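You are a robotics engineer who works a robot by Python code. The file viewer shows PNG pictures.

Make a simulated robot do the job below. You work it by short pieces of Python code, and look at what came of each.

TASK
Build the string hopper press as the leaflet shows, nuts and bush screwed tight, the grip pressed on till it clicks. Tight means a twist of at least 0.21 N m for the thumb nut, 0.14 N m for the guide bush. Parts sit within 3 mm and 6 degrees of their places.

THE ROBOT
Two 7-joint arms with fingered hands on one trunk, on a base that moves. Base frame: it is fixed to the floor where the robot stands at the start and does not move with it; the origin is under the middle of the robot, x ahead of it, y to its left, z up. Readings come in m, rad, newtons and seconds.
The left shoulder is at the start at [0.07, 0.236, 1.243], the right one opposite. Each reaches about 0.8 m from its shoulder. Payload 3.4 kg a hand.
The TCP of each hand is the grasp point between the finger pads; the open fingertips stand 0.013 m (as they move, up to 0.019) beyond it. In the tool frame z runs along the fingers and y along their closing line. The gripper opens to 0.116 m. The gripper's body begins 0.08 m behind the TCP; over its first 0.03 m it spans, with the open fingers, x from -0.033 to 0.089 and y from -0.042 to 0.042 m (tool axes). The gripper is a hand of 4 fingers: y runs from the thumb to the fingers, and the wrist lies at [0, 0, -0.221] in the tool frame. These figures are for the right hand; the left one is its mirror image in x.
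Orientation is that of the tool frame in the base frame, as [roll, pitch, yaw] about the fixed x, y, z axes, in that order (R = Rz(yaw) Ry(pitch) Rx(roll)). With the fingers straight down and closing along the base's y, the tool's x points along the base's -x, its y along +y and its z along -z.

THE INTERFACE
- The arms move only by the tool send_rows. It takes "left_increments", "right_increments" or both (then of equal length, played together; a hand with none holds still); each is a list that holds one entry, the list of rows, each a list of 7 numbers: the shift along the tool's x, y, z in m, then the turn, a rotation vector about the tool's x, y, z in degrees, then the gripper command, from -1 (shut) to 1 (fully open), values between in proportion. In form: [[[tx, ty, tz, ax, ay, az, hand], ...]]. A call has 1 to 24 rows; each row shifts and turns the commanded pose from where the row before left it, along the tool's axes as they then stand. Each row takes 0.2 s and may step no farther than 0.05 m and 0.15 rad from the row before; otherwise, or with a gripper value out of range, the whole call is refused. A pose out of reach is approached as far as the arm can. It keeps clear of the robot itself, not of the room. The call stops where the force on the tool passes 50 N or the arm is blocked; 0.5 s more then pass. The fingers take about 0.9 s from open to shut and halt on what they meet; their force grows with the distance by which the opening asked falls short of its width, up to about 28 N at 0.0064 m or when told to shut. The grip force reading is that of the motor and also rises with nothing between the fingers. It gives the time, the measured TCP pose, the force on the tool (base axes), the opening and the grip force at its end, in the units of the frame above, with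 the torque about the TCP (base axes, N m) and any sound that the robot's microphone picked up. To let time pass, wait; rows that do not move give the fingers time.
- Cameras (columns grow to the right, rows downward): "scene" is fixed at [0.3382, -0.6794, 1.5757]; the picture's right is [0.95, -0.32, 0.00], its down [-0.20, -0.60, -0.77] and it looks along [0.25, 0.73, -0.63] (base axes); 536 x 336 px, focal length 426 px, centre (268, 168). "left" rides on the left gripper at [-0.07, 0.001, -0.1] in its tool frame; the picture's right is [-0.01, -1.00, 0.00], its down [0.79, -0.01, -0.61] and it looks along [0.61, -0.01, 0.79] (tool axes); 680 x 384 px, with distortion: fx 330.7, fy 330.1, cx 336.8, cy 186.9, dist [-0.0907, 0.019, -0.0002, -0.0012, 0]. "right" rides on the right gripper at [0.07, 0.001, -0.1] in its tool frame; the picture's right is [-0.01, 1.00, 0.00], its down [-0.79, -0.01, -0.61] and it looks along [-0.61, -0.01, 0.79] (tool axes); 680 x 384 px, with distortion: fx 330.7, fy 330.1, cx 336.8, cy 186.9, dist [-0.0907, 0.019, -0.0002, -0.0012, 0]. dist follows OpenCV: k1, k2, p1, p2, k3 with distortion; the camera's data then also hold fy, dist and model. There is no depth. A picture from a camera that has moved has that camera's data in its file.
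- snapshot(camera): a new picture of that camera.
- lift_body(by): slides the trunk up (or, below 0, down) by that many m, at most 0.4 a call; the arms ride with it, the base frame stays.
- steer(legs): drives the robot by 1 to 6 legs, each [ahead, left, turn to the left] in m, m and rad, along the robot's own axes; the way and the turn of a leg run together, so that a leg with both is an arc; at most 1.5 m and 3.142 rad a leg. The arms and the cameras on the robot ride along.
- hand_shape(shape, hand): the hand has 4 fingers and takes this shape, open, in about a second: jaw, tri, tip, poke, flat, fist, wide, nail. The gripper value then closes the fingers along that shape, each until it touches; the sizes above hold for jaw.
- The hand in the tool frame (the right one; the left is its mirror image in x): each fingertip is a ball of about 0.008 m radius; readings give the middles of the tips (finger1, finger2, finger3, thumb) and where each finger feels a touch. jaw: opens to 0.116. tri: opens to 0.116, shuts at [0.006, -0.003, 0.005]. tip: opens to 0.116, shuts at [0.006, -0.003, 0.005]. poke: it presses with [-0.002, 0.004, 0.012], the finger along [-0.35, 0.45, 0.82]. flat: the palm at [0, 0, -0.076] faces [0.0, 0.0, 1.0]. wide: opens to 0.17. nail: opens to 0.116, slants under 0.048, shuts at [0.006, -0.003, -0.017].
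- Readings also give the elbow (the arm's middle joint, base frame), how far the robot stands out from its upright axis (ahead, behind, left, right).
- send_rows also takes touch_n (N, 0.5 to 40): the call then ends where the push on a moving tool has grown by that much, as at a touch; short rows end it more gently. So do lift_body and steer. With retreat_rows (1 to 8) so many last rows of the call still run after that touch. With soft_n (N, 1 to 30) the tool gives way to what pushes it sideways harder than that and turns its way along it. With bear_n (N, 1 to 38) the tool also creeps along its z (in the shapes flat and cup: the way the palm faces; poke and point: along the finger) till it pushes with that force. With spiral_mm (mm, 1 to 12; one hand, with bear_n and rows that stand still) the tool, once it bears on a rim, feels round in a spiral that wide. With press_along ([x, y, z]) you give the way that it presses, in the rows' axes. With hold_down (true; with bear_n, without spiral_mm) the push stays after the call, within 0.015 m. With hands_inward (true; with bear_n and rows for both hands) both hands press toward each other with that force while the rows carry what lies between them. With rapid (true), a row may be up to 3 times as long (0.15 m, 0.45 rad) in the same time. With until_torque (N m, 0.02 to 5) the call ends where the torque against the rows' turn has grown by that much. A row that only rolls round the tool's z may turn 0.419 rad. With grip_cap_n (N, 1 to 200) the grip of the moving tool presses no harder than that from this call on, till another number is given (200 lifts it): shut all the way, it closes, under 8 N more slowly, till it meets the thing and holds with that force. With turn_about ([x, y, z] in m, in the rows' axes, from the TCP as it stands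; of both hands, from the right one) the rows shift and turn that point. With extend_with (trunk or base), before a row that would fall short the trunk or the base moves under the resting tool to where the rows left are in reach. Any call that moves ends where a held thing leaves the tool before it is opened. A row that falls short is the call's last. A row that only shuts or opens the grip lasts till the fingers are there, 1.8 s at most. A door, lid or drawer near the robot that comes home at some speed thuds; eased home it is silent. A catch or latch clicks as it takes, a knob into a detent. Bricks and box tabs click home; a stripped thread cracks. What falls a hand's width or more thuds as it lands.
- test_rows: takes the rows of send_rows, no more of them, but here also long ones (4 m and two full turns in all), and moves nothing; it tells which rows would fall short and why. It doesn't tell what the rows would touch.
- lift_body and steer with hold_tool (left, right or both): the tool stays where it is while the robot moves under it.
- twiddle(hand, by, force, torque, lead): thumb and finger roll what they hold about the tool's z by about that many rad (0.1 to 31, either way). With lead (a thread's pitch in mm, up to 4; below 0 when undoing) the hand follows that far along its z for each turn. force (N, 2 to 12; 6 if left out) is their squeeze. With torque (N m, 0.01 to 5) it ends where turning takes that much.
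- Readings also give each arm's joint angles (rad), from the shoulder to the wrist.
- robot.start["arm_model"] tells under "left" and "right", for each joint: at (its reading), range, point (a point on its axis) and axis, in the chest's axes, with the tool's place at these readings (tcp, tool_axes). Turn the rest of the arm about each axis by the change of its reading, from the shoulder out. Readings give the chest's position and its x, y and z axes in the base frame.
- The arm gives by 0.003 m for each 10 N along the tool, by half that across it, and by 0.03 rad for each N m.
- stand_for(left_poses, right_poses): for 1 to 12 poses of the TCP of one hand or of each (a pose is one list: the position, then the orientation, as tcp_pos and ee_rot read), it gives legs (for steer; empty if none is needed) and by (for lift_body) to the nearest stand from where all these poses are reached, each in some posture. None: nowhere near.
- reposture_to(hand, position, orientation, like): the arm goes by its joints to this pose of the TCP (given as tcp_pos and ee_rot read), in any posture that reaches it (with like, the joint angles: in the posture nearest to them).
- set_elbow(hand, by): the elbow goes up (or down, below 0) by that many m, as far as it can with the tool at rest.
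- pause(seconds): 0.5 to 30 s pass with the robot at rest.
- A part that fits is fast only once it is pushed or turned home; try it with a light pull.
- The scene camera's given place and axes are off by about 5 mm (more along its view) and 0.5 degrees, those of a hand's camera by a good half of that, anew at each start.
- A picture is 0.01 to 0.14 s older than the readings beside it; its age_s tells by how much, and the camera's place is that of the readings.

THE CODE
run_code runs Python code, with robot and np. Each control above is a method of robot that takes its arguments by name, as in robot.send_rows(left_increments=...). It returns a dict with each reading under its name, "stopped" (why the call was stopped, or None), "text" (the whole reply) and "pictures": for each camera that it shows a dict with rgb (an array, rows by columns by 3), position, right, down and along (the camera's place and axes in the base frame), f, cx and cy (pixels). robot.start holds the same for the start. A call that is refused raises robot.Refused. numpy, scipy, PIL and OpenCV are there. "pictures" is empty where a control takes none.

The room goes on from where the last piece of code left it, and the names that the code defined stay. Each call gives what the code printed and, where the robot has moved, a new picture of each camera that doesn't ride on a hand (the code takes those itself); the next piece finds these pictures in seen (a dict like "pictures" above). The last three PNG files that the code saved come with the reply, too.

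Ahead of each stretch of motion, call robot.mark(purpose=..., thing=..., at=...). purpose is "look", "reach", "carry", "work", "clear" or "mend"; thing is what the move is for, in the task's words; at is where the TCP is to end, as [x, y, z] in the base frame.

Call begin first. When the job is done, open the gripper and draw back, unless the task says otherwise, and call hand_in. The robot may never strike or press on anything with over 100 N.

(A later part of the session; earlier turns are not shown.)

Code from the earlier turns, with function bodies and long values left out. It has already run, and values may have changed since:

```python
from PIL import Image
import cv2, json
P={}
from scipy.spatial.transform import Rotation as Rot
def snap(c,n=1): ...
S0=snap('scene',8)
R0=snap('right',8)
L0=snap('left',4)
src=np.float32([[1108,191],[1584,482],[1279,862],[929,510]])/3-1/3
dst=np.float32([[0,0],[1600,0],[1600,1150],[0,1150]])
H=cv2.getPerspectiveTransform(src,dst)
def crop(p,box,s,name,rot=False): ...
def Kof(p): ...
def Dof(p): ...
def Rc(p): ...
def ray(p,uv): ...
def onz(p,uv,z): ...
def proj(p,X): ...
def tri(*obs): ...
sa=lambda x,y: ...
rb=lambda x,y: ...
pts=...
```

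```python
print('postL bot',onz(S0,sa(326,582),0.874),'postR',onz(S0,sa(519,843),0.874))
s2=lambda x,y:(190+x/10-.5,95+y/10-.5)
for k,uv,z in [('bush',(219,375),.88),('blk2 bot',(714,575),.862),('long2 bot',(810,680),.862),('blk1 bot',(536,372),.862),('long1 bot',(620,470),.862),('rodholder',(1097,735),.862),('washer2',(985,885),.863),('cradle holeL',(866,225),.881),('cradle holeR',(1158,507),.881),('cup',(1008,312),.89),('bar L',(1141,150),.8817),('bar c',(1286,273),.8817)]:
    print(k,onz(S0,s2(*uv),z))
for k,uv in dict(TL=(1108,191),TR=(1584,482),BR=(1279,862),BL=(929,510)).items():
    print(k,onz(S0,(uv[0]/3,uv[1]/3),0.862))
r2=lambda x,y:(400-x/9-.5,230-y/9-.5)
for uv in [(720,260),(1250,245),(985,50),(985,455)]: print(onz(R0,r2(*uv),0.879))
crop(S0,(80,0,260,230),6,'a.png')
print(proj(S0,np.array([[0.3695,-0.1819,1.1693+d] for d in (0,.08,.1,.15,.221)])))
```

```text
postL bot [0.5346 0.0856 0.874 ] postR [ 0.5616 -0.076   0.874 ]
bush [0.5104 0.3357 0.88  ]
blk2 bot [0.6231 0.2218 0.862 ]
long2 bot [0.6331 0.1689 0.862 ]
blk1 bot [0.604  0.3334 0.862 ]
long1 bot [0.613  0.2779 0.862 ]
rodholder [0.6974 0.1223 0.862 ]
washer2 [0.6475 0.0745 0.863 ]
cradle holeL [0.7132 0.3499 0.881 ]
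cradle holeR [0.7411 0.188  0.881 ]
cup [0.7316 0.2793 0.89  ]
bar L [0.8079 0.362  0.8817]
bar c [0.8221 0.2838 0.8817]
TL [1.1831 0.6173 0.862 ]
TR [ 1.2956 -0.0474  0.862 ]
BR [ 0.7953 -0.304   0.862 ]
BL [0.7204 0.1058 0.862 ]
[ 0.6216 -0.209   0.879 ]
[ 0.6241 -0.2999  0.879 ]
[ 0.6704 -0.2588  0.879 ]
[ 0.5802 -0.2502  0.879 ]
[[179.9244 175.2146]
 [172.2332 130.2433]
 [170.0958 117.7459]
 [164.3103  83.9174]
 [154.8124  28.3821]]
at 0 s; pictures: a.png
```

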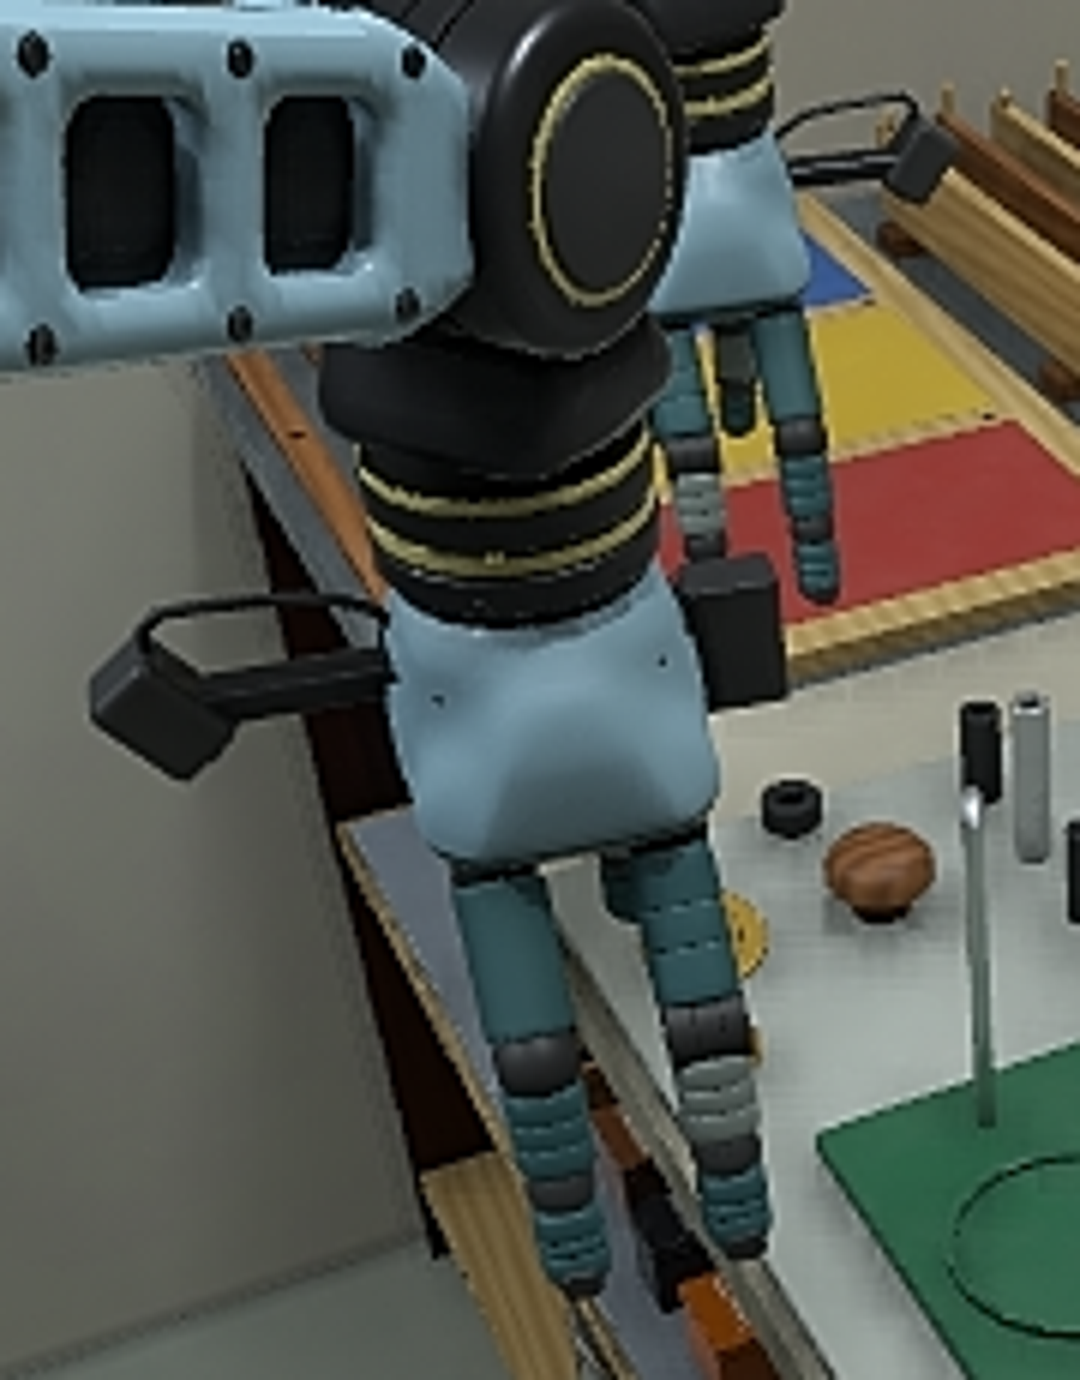

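```python
C0=np.array([0.548,0.005]); TH=np.radians(9.6)
def uv(X): d=np.array(X)[:2]-C0; return np.array([d[0]*np.cos(TH)+d[1]*np.sin(TH),-d[0]*np.sin(TH)+d[1]*np.cos(TH)])
h=lambda x,y:(x/2-.5,y/2-.5)
for k,p,px,z in [('edge',R0,(358,235),.858),('edge',R0,(1350,78),.858),('panel floor',R0,(523,48),0),('edgeL',L0,(300,218),.858),('edgeL',L0,(1300,75),.858)]:
    X=onz(p,h(*px),z); print(k,X,uv(X))
for z in (0.1,.15,.2,.3,.4,.5):
    print(z,[uv(onz(R0,h(*px),z)) for px in [(517,58),(458,122)]])
for z in (.1,.2,.3):
    print(z,[onz(L0,h(*px),z) for px in [(640,220),(907,200),(760,146),(690,368),(850,355),(872,135),(650,160)]])
for z in (.1,.2,.3): print(z,[onz(S0,(x/3,y/3),z) for x,y in [(280,1003),(370,980),(445,1000)]])
print('leg scene',uv(onz(S0,(458/3,628/3),0)),onz(S0,(458/3,628/3),0))
crop(L0,(290,40,480,200),7,'a.png')
def Rdown(yaw): return Rot.from_euler('z',yaw).as_matrix()@np.diag([-1.,1,-1])
def pose6(p,R): return list(map(float,p))+list(map(float,Rot.from_matrix(R).as_euler('xyz')))
for y in (90,-90):
    print(robot.stand_for(left_poses=[pose6((0.822,0.284,0.88),Rdown(TH+np.radians(y)))]))
print(robot.stand_for(left_poses=[pose6((0.727,0.269,0.88),Rdown(TH+np.radians(90)))],right_poses=[pose6((0.72,-0.2,0.87),Rdown(TH))]))
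```

```text
edge [ 0.4888 -0.398   0.858 ] [-0.1256 -0.3875]
edge [0.3812 0.2446 0.858 ] [-0.1245  0.2641]
panel floor [ 0.5286 -0.4493  0.    ] [-0.0949 -0.4447]
edgeL [0.3727 0.3936 0.858 ] [-0.1081  0.4124]
edgeL [ 0.4692 -0.1874  0.858 ] [-0.1098 -0.1766]
0.1 [array([-0.0961, -0.4353]), array([-0.0142, -0.5692])]
0.15 [array([-0.1038, -0.4227]), array([-0.0255, -0.5509])]
0.2 [array([-0.1115, -0.4101]), array([-0.0367, -0.5326])]
0.3 [array([-0.127, -0.385]), array([-0.0592, -0.4961])]
0.4 [array([-0.1425, -0.3599]), array([-0.0816, -0.4595])]
0.5 [array([-0.1579, -0.3348]), array([-0.1041, -0.4229])]
0.1 [array([0.0308, 0.2237, 0.1   ]), array([ 0.0783, -0.2611,  0.1   ]), array([0.1707, 0.0151, 0.1   ]), array([-0.3071,  0.1243,  0.1   ]), array([-0.2693, -0.2136,  0.1   ]), array([ 0.1943, -0.1757,  0.1   ]), array([0.1435, 0.2041, 0.1   ])]
0.2 [array([0.0757, 0.2185, 0.2   ]), array([ 0.1189, -0.2234,  0.2   ]), array([0.2031, 0.0284, 0.2   ]), array([-0.2324,  0.1279,  0.2   ]), array([-0.1978, -0.1801,  0.2   ]), array([ 0.2247, -0.1455,  0.2   ]), array([0.1783, 0.2006, 0.2   ])]
0.3 [array([0.1205, 0.2133, 0.3   ]), array([ 0.1596, -0.1856,  0.3   ]), array([0.2356, 0.0416, 0.3   ]), array([-0.1576,  0.1315,  0.3   ]), array([-0.1264, -0.1465,  0.3   ]), array([ 0.2551, -0.1154,  0.3   ]), array([0.2132, 0.1971, 0.3   ])]
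0.1 [array([-0.0069,  0.318 ,  0.1   ]), array([0.1006, 0.3141, 0.1   ]), array([0.1865, 0.2565, 0.1   ])]
0.2 [array([0.0165, 0.2504, 0.2   ]), array([0.1167, 0.2468, 0.2   ]), array([0.1968, 0.1931, 0.2   ])]
0.3 [array([0.0399, 0.1828, 0.3   ]), array([0.1328, 0.1794, 0.3   ]), array([0.2071, 0.1297, 0.3   ])]
leg scene [-0.0973  1.0452] [0.2777 1.0193 0.    ]
{'stopped': None, 'text': 'legs: [[0.15, 0.075, 0.0], [0.0, 0.0, -1.047]]\nby: -0.1', 'legs': [[0.15, 0.075, 0.0], [0.0, 0.0, -1.047]], 'by': -0.1, 'pictures': {}}
{'stopped': None, 'text': 'legs: [[0.15, 0.075, 0.0], [0.0, 0.0, -1.047]]\nby: -0.1', 'legs': [[0.15, 0.075, 0.0], [0.0, 0.0, -1.047]], 'by': -0.1, 'pictures': {}}
{'stopped': None, 'text': 'legs: [[0.15, 0.0, 0.0]]\nby: -0.1', 'legs': [[0.15, 0.0, 0.0]], 'by': -0.1, 'pictures': {}}
at 0 s; pictures: scene, a.png
```

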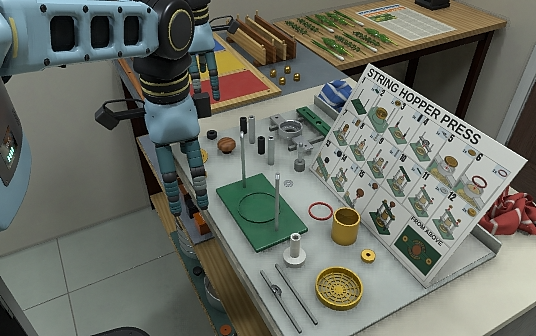

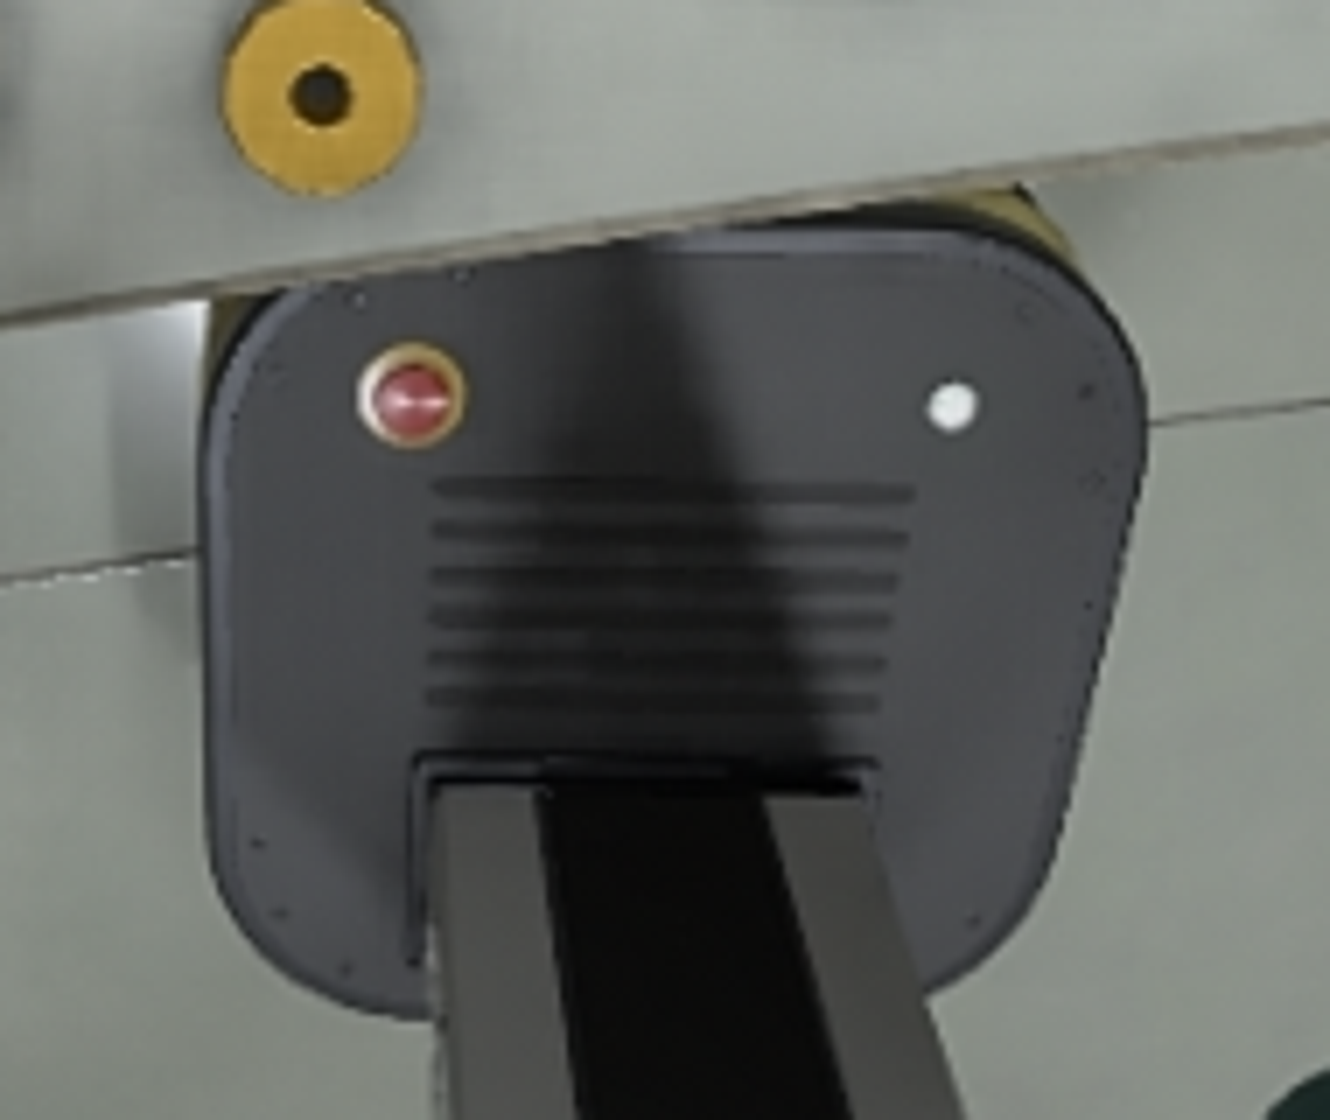

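```python
ST={}
def keep(r):
    ST.update({k:v for k,v in r.items() if k not in('pictures',)}); return r
def show(r,h):
    keep(r)
    print('t',r['time'],'stop:',r['stopped'],'|',h,'pos',r[h+'_tcp_pos'],'rot',r[h+'_ee_rot'],'F',r[h+'_force'],'M',r[h+'_moment'],'gap',r[h+'_finger_gap'],'gf',r[h+'_grasp_force'],'q',r[h+'_joint angles'])
    known=('time','left_','right_','trunk travel','robot x','stands out','chest ')
    for l in r['text'].split('\n'):
        if not l.startswith(known) or 'touch' in l: print('   >',l)
keep(robot.start)
VIEWS={}
def snap(c,n=3,name=None):
    acc=None
    for i in range(n):
        r=robot.snapshot(camera=c); p=r['pictures'][c]
        acc=p['rgb'].astype(np.float32) if acc is None else acc+p['rgb']
    p=dict(p); p['rgb']=np.clip(acc/n+.5,0,255).astype(np.uint8); p['acc']=acc/n; p['cam']=c
    if name: VIEWS[name]=p
    return p
for n,p,c in(('S0',S0,'scene'),('R0',R0,'right'),('L0',L0,'left')): p['cam']=c; VIEWS[n]=p
def full(p,name,s=2.4,rot=False): crop(p,(0,0,p['rgb'].shape[1],p['rgb'].shape[0]),s,name,rot)
robot.mark(purpose='reach',thing='hopper mat (yellow sieve tray)',at=[0.51,-0.182,1.169])
r=robot.steer(legs=[[0.14,0,0]]); print(r['text']); keep(r)
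R1=snap('right',name='R1'); L1=snap('left',name='L1'); S1=snap('scene',6,name='S1')
full(R1,'a.png',rot=True); full(L1,'b.png')
print(robot.snapshot(camera='left').keys())
```

```text
time: 1.9
left_tcp_pos: [0.61, 0.1633, 1.1274]
left_ee_rot: [3.14, -0.003, -3.141]
left_force: [-0.8, -0.5, 0.3]
left_moment: [0.01, -0.01, 0.02]
left_finger_gap: 0.1159
left_grasp_force: 0.1
left_shape: jaw
left_fingertips: [[-0.0185, 0.0658, 0.0042], [0.0191, 0.0653, 0.0052], [0.0191, -0.0665, 0.0046], [-0.0189, -0.0666, 0.0058]]
left_joint angles: [1.51, 0.696, -1.164, 1.74, -1.555, 1.943, -0.536]
left_elbow: [0.4358, 0.393, 1.2409]
right_tcp_pos: [0.5115, -0.182, 1.1689]
right_ee_rot: [-3.141, -0.005, -3.141]
right_force: [-0.7, -0.3, 0.1]
right_moment: [0.01, 0.03, 0.0]
right_finger_gap: 0.1158
right_grasp_force: 0.0
right_shape: jaw
right_fingertips: [[0.0187, 0.0651, 0.005], [-0.0195, 0.0662, 0.0042], [-0.0182, -0.0662, 0.0057], [0.0193, -0.0663, 0.0041]]
right_joint angles: [-0.232, 2.522, 0.581, 2.112, -0.681, 1.257, 2.37]
right_elbow: [0.2902, -0.3847, 1.463]
trunk travel left (down, up): [-0.75, 0.19]
robot x, y, heading: [0.1383, -0.0001, 0.003]
stands out: [0.566, 0.263, 0.465, 0.456]
chest position: [0.1456, 0.0001, 1.2436]
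chest axes: [[1.0, 0.0021, -0.004], [-0.0021, 1.0, 0.0], [0.004, 0.0, 1.0]]
dict_keys(['stopped', 'text', 'taken', 'pictures'])
at 2 s; pictures: scene, a.png, b.png
```

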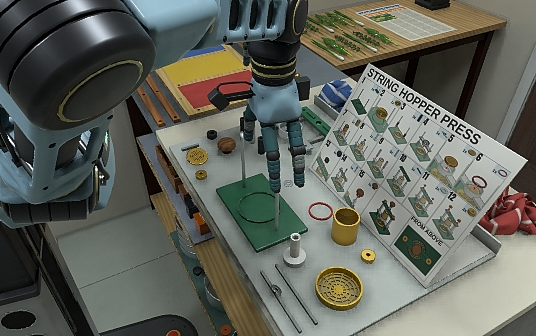

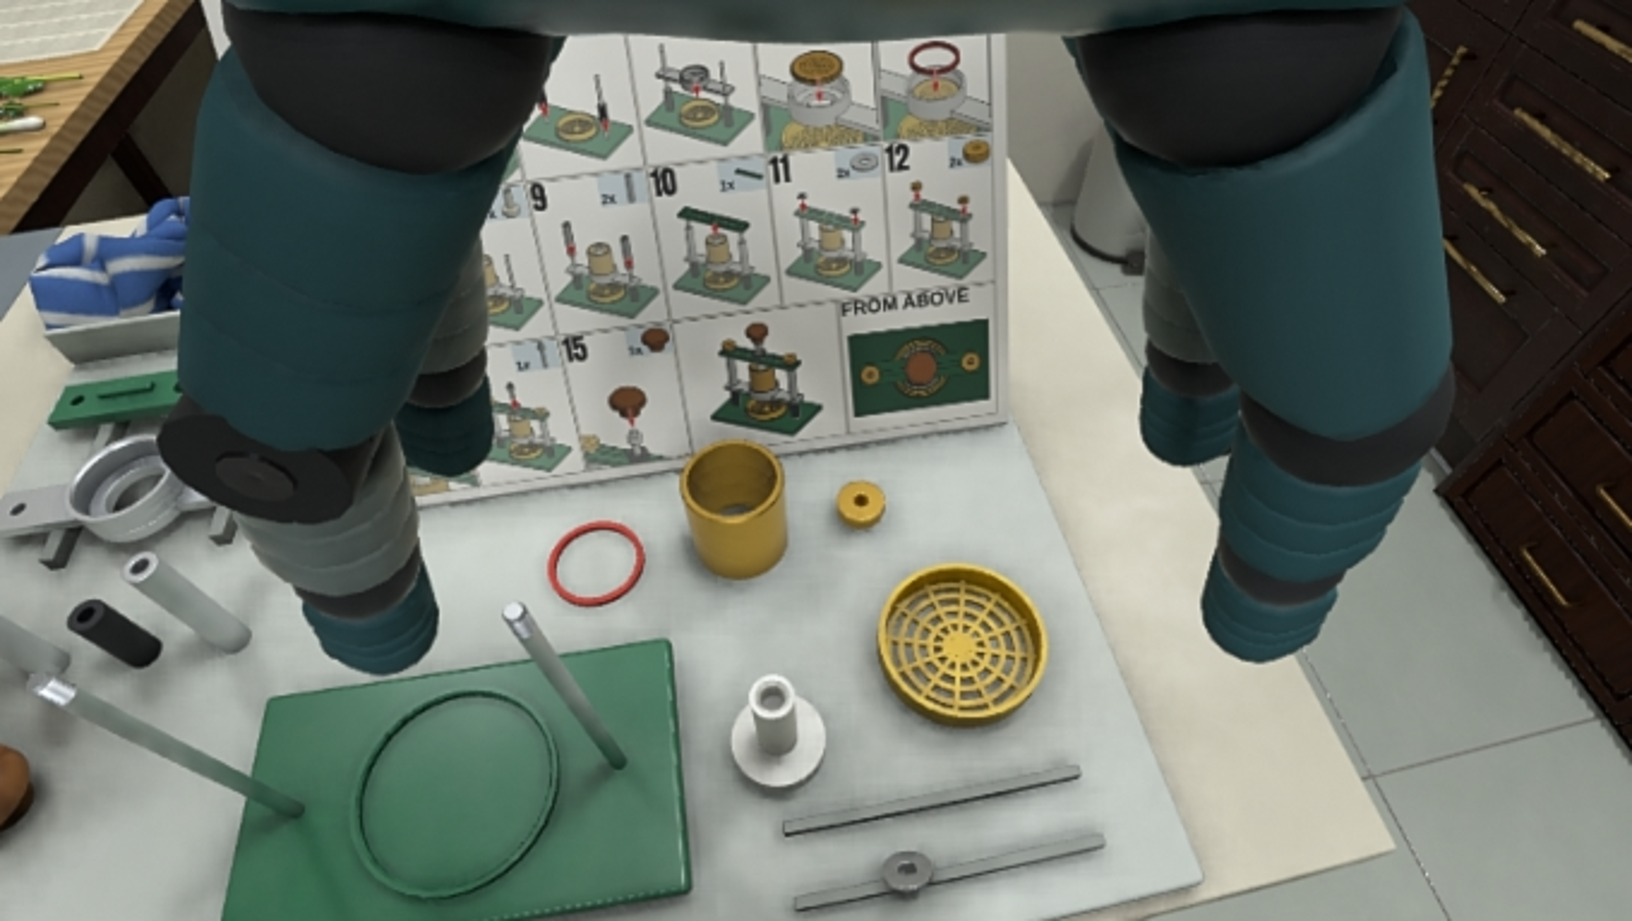

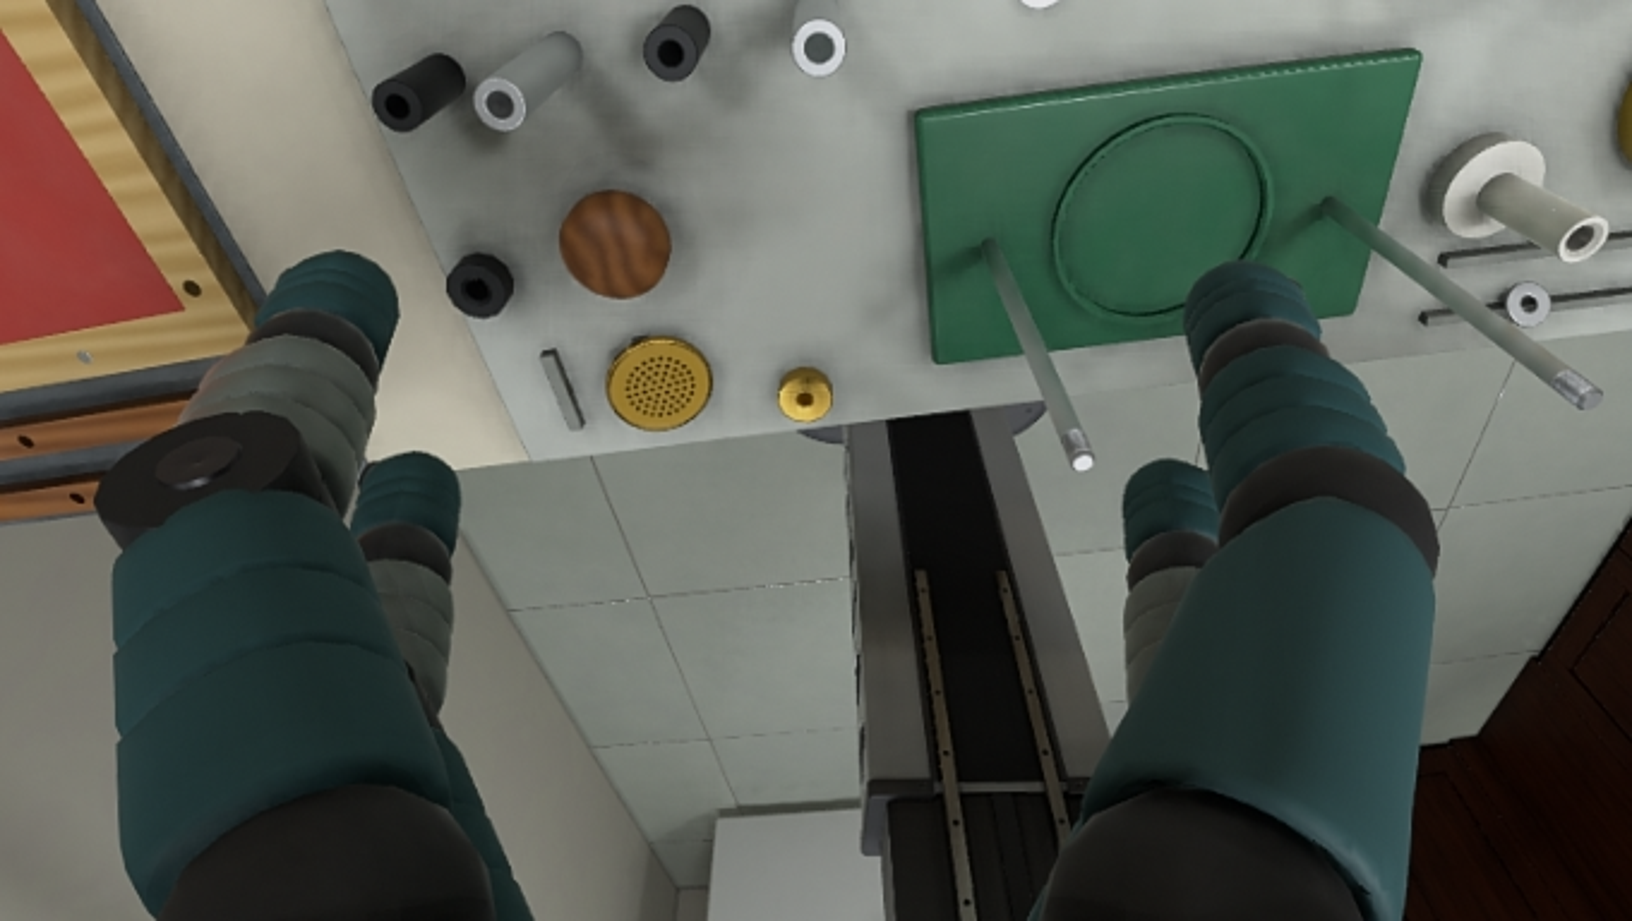

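```python
from scipy.optimize import least_squares
from scipy.ndimage import map_coordinates
from PIL import ImageDraw
OBS={}
def add(view,d,f=lambda x,y:(x,y)):
    for k,v in d.items(): OBS[(view,k)]=np.array(f(*v),float)
f24=lambda x,y:(x/2.4-.5,y/2.4-.5)
f24r=lambda x,y:(680-x/2.4-.5,384-y/2.4-.5)
add('S0',{k:v[0] for k,v in pts.items() if k in('postR top','piston top','barrel top','nutR','mat c','ring','washer1','blk1','long1','cradle hole','bar hole','base FR','base BR','base FL','postR bot')},sa)
add('R0',{k:v[1] for k,v in pts.items() if k in('postR top','piston top','barrel top','nutR','mat c','ring','washer1','blk1','long1','cradle hole','bar hole','base FR','base BR','base FL','postR bot')},rb)
add('S0',{'blk2':(714,425),'long2':(813,427),'bush':(219,375),'postL top':(517,368),'postL bot':(544,922),'base BL':(717,782)},s2)
add('R0',{'nutL':(266,1031),'disc':(94,1017)},rb)
add('L0',{'nutL':(671,106),'disc':(522,92),'base FL':(806,60)},h)
add('R1',{'postR top':(514,610),'postL top':(39,684),'piston top':(772,695),'barrel top':(732,480),'nutR':(861,499),'mat c':(958,647),'ring':(596,563),'washer1':(907,871),'blk2':(87,614),'long2':(142,566),'cradle hole':(17,509),'bar hole':(77,400),'base BR':(668,641),'base FR':(689,888),'base BL':(269,699),'postR bot':(619,762),'postL bot':(296,809)},f24r)
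add('L1',{'postR top':(1592,402),'postL top':(1083,462),'piston top':(1583,238),'washer1':(1528,304),'blk1':(397,105),'long1':(499,105),'blk2':(670,53),'long2':(819,48),'bush':(478,290),'nutL':(805,399),'disc':(660,385),'base BL':(918,113),'base BR':(1418,52),'base FL':(937,361),'postL bot':(988,246),'postR bot':(1328,205)},f24)
CAL={c:np.zeros(6) for c in('scene','left','right')}; DV={}; LM={}
def cal(p,c6=None,d6=None,name=None):
    c6=CAL[p['cam']] if c6 is None else c6
    if d6 is None: d6=DV.get(name,np.zeros(6))
    R=Rc(p); pos=np.array(p['position'])+R@c6[:3]+d6[:3]
    R=Rot.from_rotvec(d6[3:]).as_matrix()@R@Rot.from_rotvec(c6[3:]).as_matrix()
    q=dict(p); q.update(position=pos,right=R[:,0],down=R[:,1],along=R[:,2]); return q
def V(n): return cal(VIEWS[n],name=n)
SIG={}; PRI=[]
def BA(verbose=True):
    names=sorted({k for v,k in OBS if sum(kk==k for _,kk in OBS)>=2})
    vs=sorted({v for v,k in OBS if k in names}); hv=[v for v in vs if VIEWS[v]['cam']!='scene']
    for k in names:
        if k not in LM: LM[k]=tri(*[(V(v),o) for (v,kk),o in OBS.items() if kk==k])[0]
    cams=['scene','left','right']
    x0=np.concatenate([CAL[c] for c in cams]+[DV.get(v,np.zeros(6)) for v in hv]+[LM[k] for k in names])
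    byv={v:[k for vv,k in OBS if vv==v and k in names] for v in vs}
    def un(x):
        C={c:x[6*i:6*i+6] for i,c in enumerate(cams)}; D={v:x[18+6*i:24+6*i] for i,v in enumerate(hv)}
        o=18+6*len(hv); return C,D,{k:x[o+3*i:o+3*i+3] for i,k in enumerate(names)}
    def res(x,rep=False):
        C,D,L=un(x); out=[]
        for v in vs:
            q=cal(VIEWS[v],C[VIEWS[v]['cam']],D.get(v,np.zeros(6)))
            e=proj(q,np.array([L[k] for k in byv[v]]))-np.array([OBS[v,k] for k in byv[v]])
            s=np.array([SIG.get((v,k),0.5) for k in byv[v]])[:,None]
            if rep: print(v,'rms %.2f'%np.sqrt((e**2).mean()),[(k,ee.round(1).tolist()) for k,ee in zip(byv[v],e) if np.abs(ee).max()>0.9])
            out.append((e/s).ravel())
        out.append(C['scene']/np.array([.005,.005,.008,.009,.009,.009]))
        for c in cams[1:]: out.append(C[c]/np.array([.003,.003,.004,.005,.005,.005]))
        for v in hv: out.append(D[v]/np.array([.0007]*3+[.0015]*3))
        for f in PRI: out.append(np.atleast_1d(f(L)))
        return np.concatenate(out)
    s=least_squares(res,x0,x_scale=0.001,loss='soft_l1',f_scale=2.)
    C,D,L=un(s.x); CAL.update(C); DV.update(D); LM.update(L)
    if verbose:
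        res(s.x,True); print({c:CAL[c]*1000 for c in CAL})
    return s
PRI=[lambda L:(L['postR top']-L['postR bot'])[:2]/0.0007,lambda L:(L['postL top']-L['postL bot'])[:2]/0.0007,
     lambda L:np.array([L['postR top'][2]-L['postL top'][2],L['blk1'][2]-L['blk2'][2],L['long1'][2]-L['long2'][2],L['nutL'][2]-L['nutR'][2]])/0.0003,
     lambda L:np.array([L[k][2]-L['base FR'][2] for k in('base FL','base BL','base BR','postL bot','postR bot')])/0.0007]
BA()
for k in LM: print(k,LM[k],uv(LM[k]))
print({k:v*1000 for k,v in DV.items()})
```

```text
L0 rms 0.24 []
L1 rms 0.25 []
R0 rms 0.25 []
R1 rms 0.32 [('postL top', [0.2, 0.9])]
S0 rms 0.29 []
{'scene': array([-3.0472,  0.9555,  4.2674, -1.8672,  2.8724,  1.3006]), 'left': array([ 1.3432, -1.9637, -0.9856, -4.6236, -2.1462, -4.8076]), 'right': array([ 0.737 ,  0.1125, -3.1083, -0.9734, -0.7838,  3.291 ])}
bar hole [0.805  0.3534 0.8839] [0.3115 0.3007]
barrel top [ 0.6975 -0.1322  0.9244] [ 0.1246 -0.1602]
base BL [0.5916 0.1187 0.8738] [0.062  0.1048]
base BR [ 0.6271 -0.0958  0.8729] [ 0.0612 -0.1126]
base FL [0.4677 0.0972 0.874 ] [-0.0638  0.1043]
base FR [ 0.5021 -0.1178  0.8742] [-0.0657 -0.1134]
blk1 [0.604  0.3264 0.9103] [0.1088 0.3075]
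blk2 [0.6222 0.2171 0.9103] [0.1086 0.1968]
bush [0.5098 0.3247 0.8826] [0.0157 0.3216]
cradle hole [0.7112 0.3421 0.8824] [0.2172 0.3052]
disc [0.4488 0.2434 0.8718] [-0.0581  0.2516]
long1 [0.6126 0.2717 0.946 ] [0.1082 0.2522]
long2 [0.6311 0.1621 0.946 ] [0.1081 0.141 ]
mat c [ 0.6257 -0.2549  0.8651] [ 0.0332 -0.2692]
nutL [0.4434 0.1655 0.8758] [-0.0764  0.1757]
nutR [ 0.7177 -0.2046  0.8759] [ 0.1323 -0.235 ]
piston top [ 0.5716 -0.1575  0.9338] [-0.0038 -0.1641]
postL bot [0.5329 0.0801 0.8753] [-0.0024  0.0765]
postL top [0.5324 0.0793 1.0388] [-0.003   0.0759]
postR bot [ 0.5595 -0.0787  0.875 ] [-0.0026 -0.0845]
postR top [ 0.5597 -0.0788  1.0391] [-0.0025 -0.0846]
ring [ 0.6819 -0.0459  0.8642] [ 0.1235 -0.0725]
washer1 [ 0.5096 -0.2184  0.8699] [-0.0752 -0.2138]
{'L0': array([ 0.0736, -0.3553,  0.2155, -0.5007, -0.0276,  0.4366]), 'L1': array([ 0.0247,  0.2792, -0.2555,  0.9152,  0.4144, -0.2407]), 'R0': array([-0.1703, -0.4797, -0.0149, -1.101 ,  0.1045, -0.5484]), 'R1': array([ 0.1213,  0.528 ,  0.0877,  1.2435, -0.1915,  0.2691])}
at 2 s; pictures: none, as the robot has not moved
```

```python
def edgepts(p,X,r,d=0.002,n=72,ang=None,sign=0,axes=None,minstr=6):
    a=np.linspace(0,2*np.pi,n,endpoint=False) if ang is None else np.radians(np.linspace(ang[0],ang[1],n))
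    ex,ey=(np.array([1.,0,0]),np.array([0,1.,0])) if axes is None else axes
    D=np.cos(a)[:,None]*ex+np.sin(a)[:,None]*ey
    t=np.linspace(-d,d,41); Pn=np.array(X)[None,None]+D[:,None]*(r+t)[None,:,None]
    U=proj(p,Pn.reshape(-1,3)).reshape(n,-1,2); im=p['acc']
    I=np.stack([map_coordinates(im[...,c],[U[...,1],U[...,0]],order=3,mode='nearest') for c in range(3)],-1)
    ds=np.linalg.norm(U[:,-1]-U[:,0],axis=1)/40
    G=np.gradient(I,axis=1)/ds[:,None,None]
    g=np.linalg.norm(G,axis=2) if sign==0 else sign*G.sum(2)/1.732
    out=[]
    for i in range(n):
        j=np.argmax(g[i])
        if 0<j<40 and g[i,j]>minstr:
            y0,y1,y2=g[i,j-1:j+2]; o=0.5*(y0-y2)/(y0-2*y1+y2-1e-9); out.append(U[i,j]+o*(U[i,j+1]-U[i,j-1])/2)
    return np.array(out).reshape(-1,2)
def rays(p,U):
    n=cv2.undistortPointsIter(np.array(U,float)[:,None],Kof(p),Dof(p),None,None,(3,50,1e-9))[:,0]
    return np.c_[n,np.ones(len(n))]@Rc(p).T
def fitc(ps,X,r,d=0.002,freez=False,fixr=False,kw=None,it=3,**k0):
    if isinstance(ps,dict): ps=[ps]
    x=np.r_[X,r].astype(float); kw=kw or [{}]*len(ps)
    for i in range(it):
        E=[edgepts(p,x[:3],x[3],d if i==0 else max(d*.6,.0007),**{**k0,**k}) for p,k in zip(ps,kw)]
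        RS=[rays(p,e) if len(e) else np.zeros((0,3)) for p,e in zip(ps,E)]
        def res(y):
            o=[]
            for p,D in zip(ps,RS):
                t=(y[2]-p['position'][2])/D[:,2]; Q=p['position']+D*t[:,None]
                o.append((np.linalg.norm(Q[:,:2]-y[:2],axis=1)-y[3])/(t/p['f']))
            o.append([(y[2]-X[2])*(10 if freez else 1e6),(y[3]-r)*(1e6 if fixr else 10)])
            return np.concatenate(o)
        s=least_squares(res,x,x_scale=.001,loss='cauchy',f_scale=.4); x=s.x
    return x,E,float(np.median(np.abs(s.fun)))
def circ(X,r,n=90):
    a=np.linspace(0,2*np.pi,n); return np.array(X)[:3]+r*np.c_[np.cos(a),np.sin(a),0*a]
def patch(p,X,half,size=400,circles=(),pts=(),pix=(),rot=None,lab=''):
    c=proj(p,np.array(X)[:3])[0] if len(X)>2 else np.array(X,float); s=size/(2*half)
    if rot is None: rot=p['down'][2]>0.1 and p['cam']!='scene'
    g=-s if rot else s
    M=np.array([[g,0,size/2-g*c[0]],[0,g,size/2-g*c[1]]])
    im=cv2.warpAffine(p['rgb'],M,(size,size),flags=cv2.INTER_CUBIC); T=lambda U:np.atleast_2d(U)@M[:,:2].T+M[:,2]
    for cc in circles:
        for q in T(proj(p,circ(cc[:3],cc[3],48))): cv2.circle(im,tuple(int(round(v*8)) for v in q),8,(255,0,255),-1,cv2.LINE_AA,3)
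    for q in pts: cv2.drawMarker(im,tuple(int(round(v)) for v in T(proj(p,q))[0]),(255,0,0),cv2.MARKER_CROSS,10,1)
    for q in pix: cv2.circle(im,tuple(int(round(v)) for v in T(q)[0]),1,(0,255,255),-1)
    cv2.putText(im,lab,(3,14),0,.5,(255,255,0),1); return im
def mont(ims,name,cols=4):
    ims=list(ims)
    while len(ims)%cols and len(ims)>cols: ims.append(ims[0]*0)
    Image.fromarray(np.vstack([np.hstack(ims[i:i+cols]) for i in range(0,len(ims),cols)])).save(name)
ims=[]
for nm,X,r,vs,half in [('mat',[.6257,-.2549,.880],.0445,['R0','R1','S0'],45),('seat',[.546,.0004,.877],.049,['R0','R1','L1'],60),('barrel',LM['barrel top'],.0255,['R0','R1','S0'],35),('disc',LM['disc'],.027,['L0','L1','S1'],35)]:
    x,E,e=fitc([V(v) for v in vs],X,r,d=.0025,freez=True); print(nm,x,e)
    ims+=[patch(V(v),x,half*(.65 if v[0]=='S' else 1),circles=[x],lab=nm+v) for v in vs]
mont(ims,'a.png',3)
```

```text
mat [ 0.626  -0.255   0.8761  0.0438] 0.23708763604239552
seat [0.5466 0.0004 0.8763 0.0491] 0.3765978415884117
barrel [ 0.6983 -0.132   0.9243  0.0244] 0.129830930937527
disc [0.4481 0.2433 0.8717 0.0278] 0.44232986036382094
at 2 s; pictures: a.png
```

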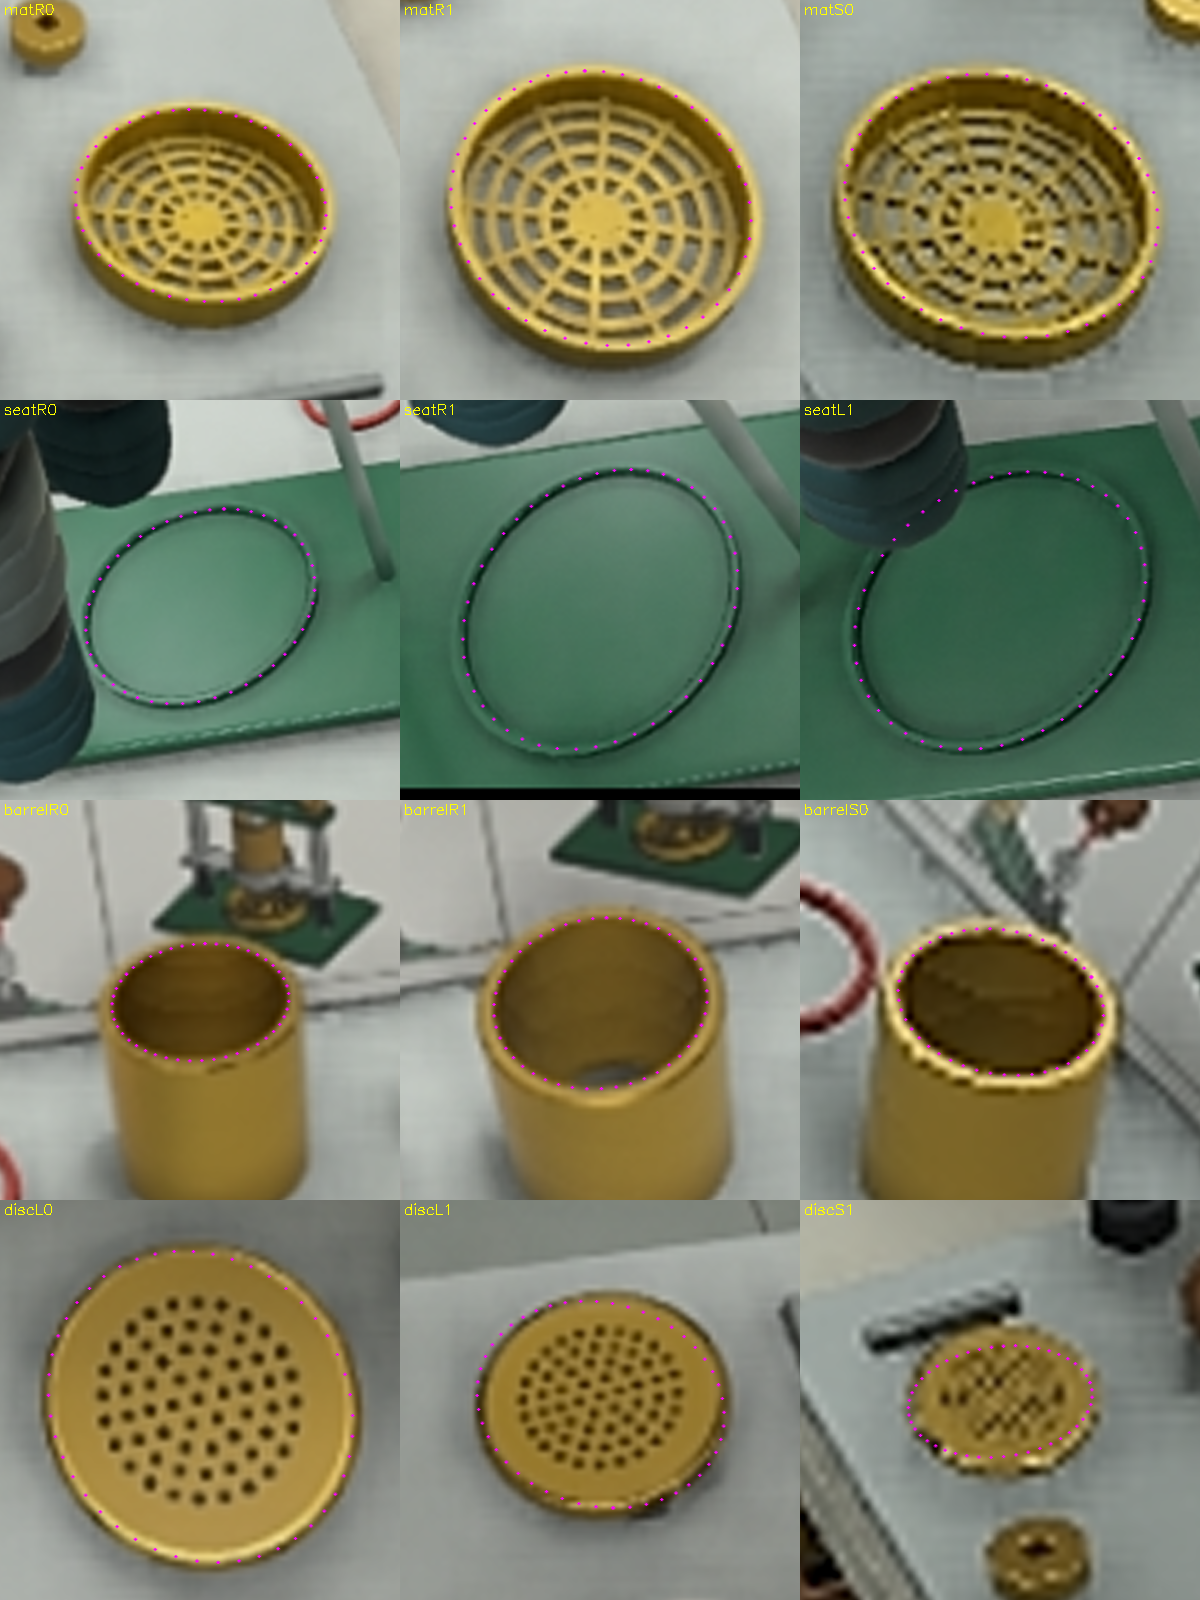

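```python
TH=np.radians(9.7); C0=np.array([0.5461,0.0003])
EU=np.array([np.cos(TH),np.sin(TH),0]); EV=np.array([-np.sin(TH),np.cos(TH),0]); EZ=np.array([0,0,1.])
def meas(h): return np.array(ST[h+'_tcp_pos'],float),Rot.from_euler('xyz',ST[h+'_ee_rot']).as_matrix()
CMD={'left':(np.array([0.609,0.163,1.129]),Rdown(0)@Rot.from_rotvec([0,-.001,0]).as_matrix()),'right':(np.array([0.5105,-0.182,1.169]),Rdown(0))}
CMD['left']=meas('left'); CMD['right']=meas('right')
GR={'left':1.,'right':1.}
def g_of(gap): return float(np.clip(gap/0.058-1,-1,1))
def RD(deg): return Rdown(TH+np.radians(deg))
def plan(h,wps,grip=None,step=0.04,astep=0.13,rnd=0.03,n=None,ease=True,gspan=(0,1)):
    """wps: list of (pos,R or None); returns list of (p,R,g) along a corner-rounded path"""
    p0,R0_=CMD[h]; Ps=[p0]; Rs=[R0_]
    for w in wps:
        Ps.append(np.array(w[0],float)); Rs.append(Rs[-1] if w[1] is None else w[1])
    seg=[max(np.linalg.norm(Ps[i+1]-Ps[i]),np.linalg.norm(Rot.from_matrix(Rs[i].T@Rs[i+1]).as_rotvec())*step/astep,1e-6) for i in range(len(wps))]
    cs=np.r_[0,np.cumsum(seg)]; L=cs[-1]
    def lin(s):
        s=np.clip(s,0,L); i=min(np.searchsorted(cs,s,'right')-1,len(seg)-1); t=(s-cs[i])/seg[i]
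        return Ps[i]+(Ps[i+1]-Ps[i])*t, Rs[i]@Rot.from_rotvec(Rot.from_matrix(Rs[i].T@Rs[i+1]).as_rotvec()*t).as_matrix()
    def at(s):
        w=min(rnd,s,L-s); p=np.mean([lin(s+k*w)[0] for k in np.linspace(-1,1,9)],0); return p,lin(s)[1]
    if n is None: n=max(1,int(np.ceil(L/step+(1.5 if ease else 0)-1e-6)))
    w=np.ones(n)
    if ease and n>=3: w[0]=.5; w[-1]=.3; w[-2]=.7
    ss=np.cumsum(w)/w.sum()*L; g0=GR[h]; g1=g0 if grip is None else grip
    return [(*at(s),g0+(g1-g0)*float(np.clip((s/L-gspan[0])/(gspan[1]-gspan[0]),0,1))) for s in ss]
def torows(h,path):
    p,R=CMD[h]; rows=[]
    for q,Q,g in path:
        rows.append([*map(float,R.T@(q-p)),*map(float,np.degrees(Rot.from_matrix(R.T@Q).as_rotvec())),float(np.clip(g,-1,1))]); p,R=q,Q
    return rows
def err(h):
    p,R=meas(h); return (p-CMD[h][0])*1000,Rot.from_matrix(R@CMD[h][1].T).as_rotvec()*1000
def run(paths,quiet=False,**kw):
    n=max(len(p) for p in paths.values())
    paths={h:p+[p[-1]]*(n-len(p)) for h,p in paths.items()}
    for i in range(0,n,24):
        r=robot.send_rows(**{h+'_increments':[torows(h,p[i:i+24])] for h,p in paths.items()},**kw); keep(r)
        for h,p in paths.items():
            e=p[i:i+24][-1]; CMD[h]=(e[0],e[1]); GR[h]=e[2]
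        if r['stopped']: break
    for h in paths:
        if not quiet: show(r,h); print('   err mm,mrad',*[e.round(1) for e in err(h)])
        if r['stopped'] or 'bear_n' in kw or 'soft_n' in kw: CMD[h]=meas(h)
    return r
def go(h,wps,grip=None,kw={},**k): return run({h:plan(h,wps,grip,**k)},**kw)
def test(h,wps,**k):
    path=[(np.array(w[0],float),w[1],GR[h]) for w in wps] if not k else plan(h,wps,**k)
    print(robot.test_rows(**{h+'_increments':[torows(h,path)]})['text'])
def P3(x,y,z): return np.array([x,y,z],float)
MAT=P3(0.626,-0.255,0)
test('right',[(MAT+EZ*.96,RD(0)),(MAT+EZ*.877,RD(0)),(MAT+EZ*1.07,RD(0)),(P3(*C0,1.07),RD(0)),(P3(*C0,.89),RD(0))])
robot.mark(purpose='reach',thing='hopper mat (yellow sieve tray)',at=[0.626,-0.255,0.878])
r=go('right',[(MAT+EZ*1.02,RD(0)),(MAT+EZ*.95,None)],grip=g_of(.102))
print(r['right_fingertips'])
R2=snap('right',name='R2'); full(R2,'a.png',rot=True)
```

```text
right hand would fall short: row 2, 4, 5 (row 2: joint 1, 2 at its end (1 is at the shoulder); short by 0.004 m and 0.0 rad; another posture of the arm reaches the last pose; with extend_with the robot looks for a place from which the rows are in reach)
right fingertips at the last pose, as now bent (base frame): [[0.513, 0.063, 0.886], [0.551, 0.069, 0.886], [0.573, -0.061, 0.886], [0.536, -0.067, 0.885]]
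t 4.8 stop: None | right pos [0.6243, -0.253, 0.9507] rot [3.14, 0.002, -2.97] F [0.2, -0.6, 0.7] M [-0.01, -0.02, 0.01] gap 0.1021 gf 0.0 q [-0.997, 2.463, 0.562, 1.744, -1.154, 0.932, 2.1]
   > right joints allow a turn about the tool's z of: [0.873, -5.061]
   err mm,mrad [-1.7  2.   0.7] [ 1.9 -1.7  2.3]
[[0.0194, 0.0588, 0.0056], [-0.0198, 0.0587, 0.0047], [-0.0187, -0.0596, 0.0047], [0.0182, -0.0588, 0.0053]]
at 5 s; pictures: scene, a.png
```

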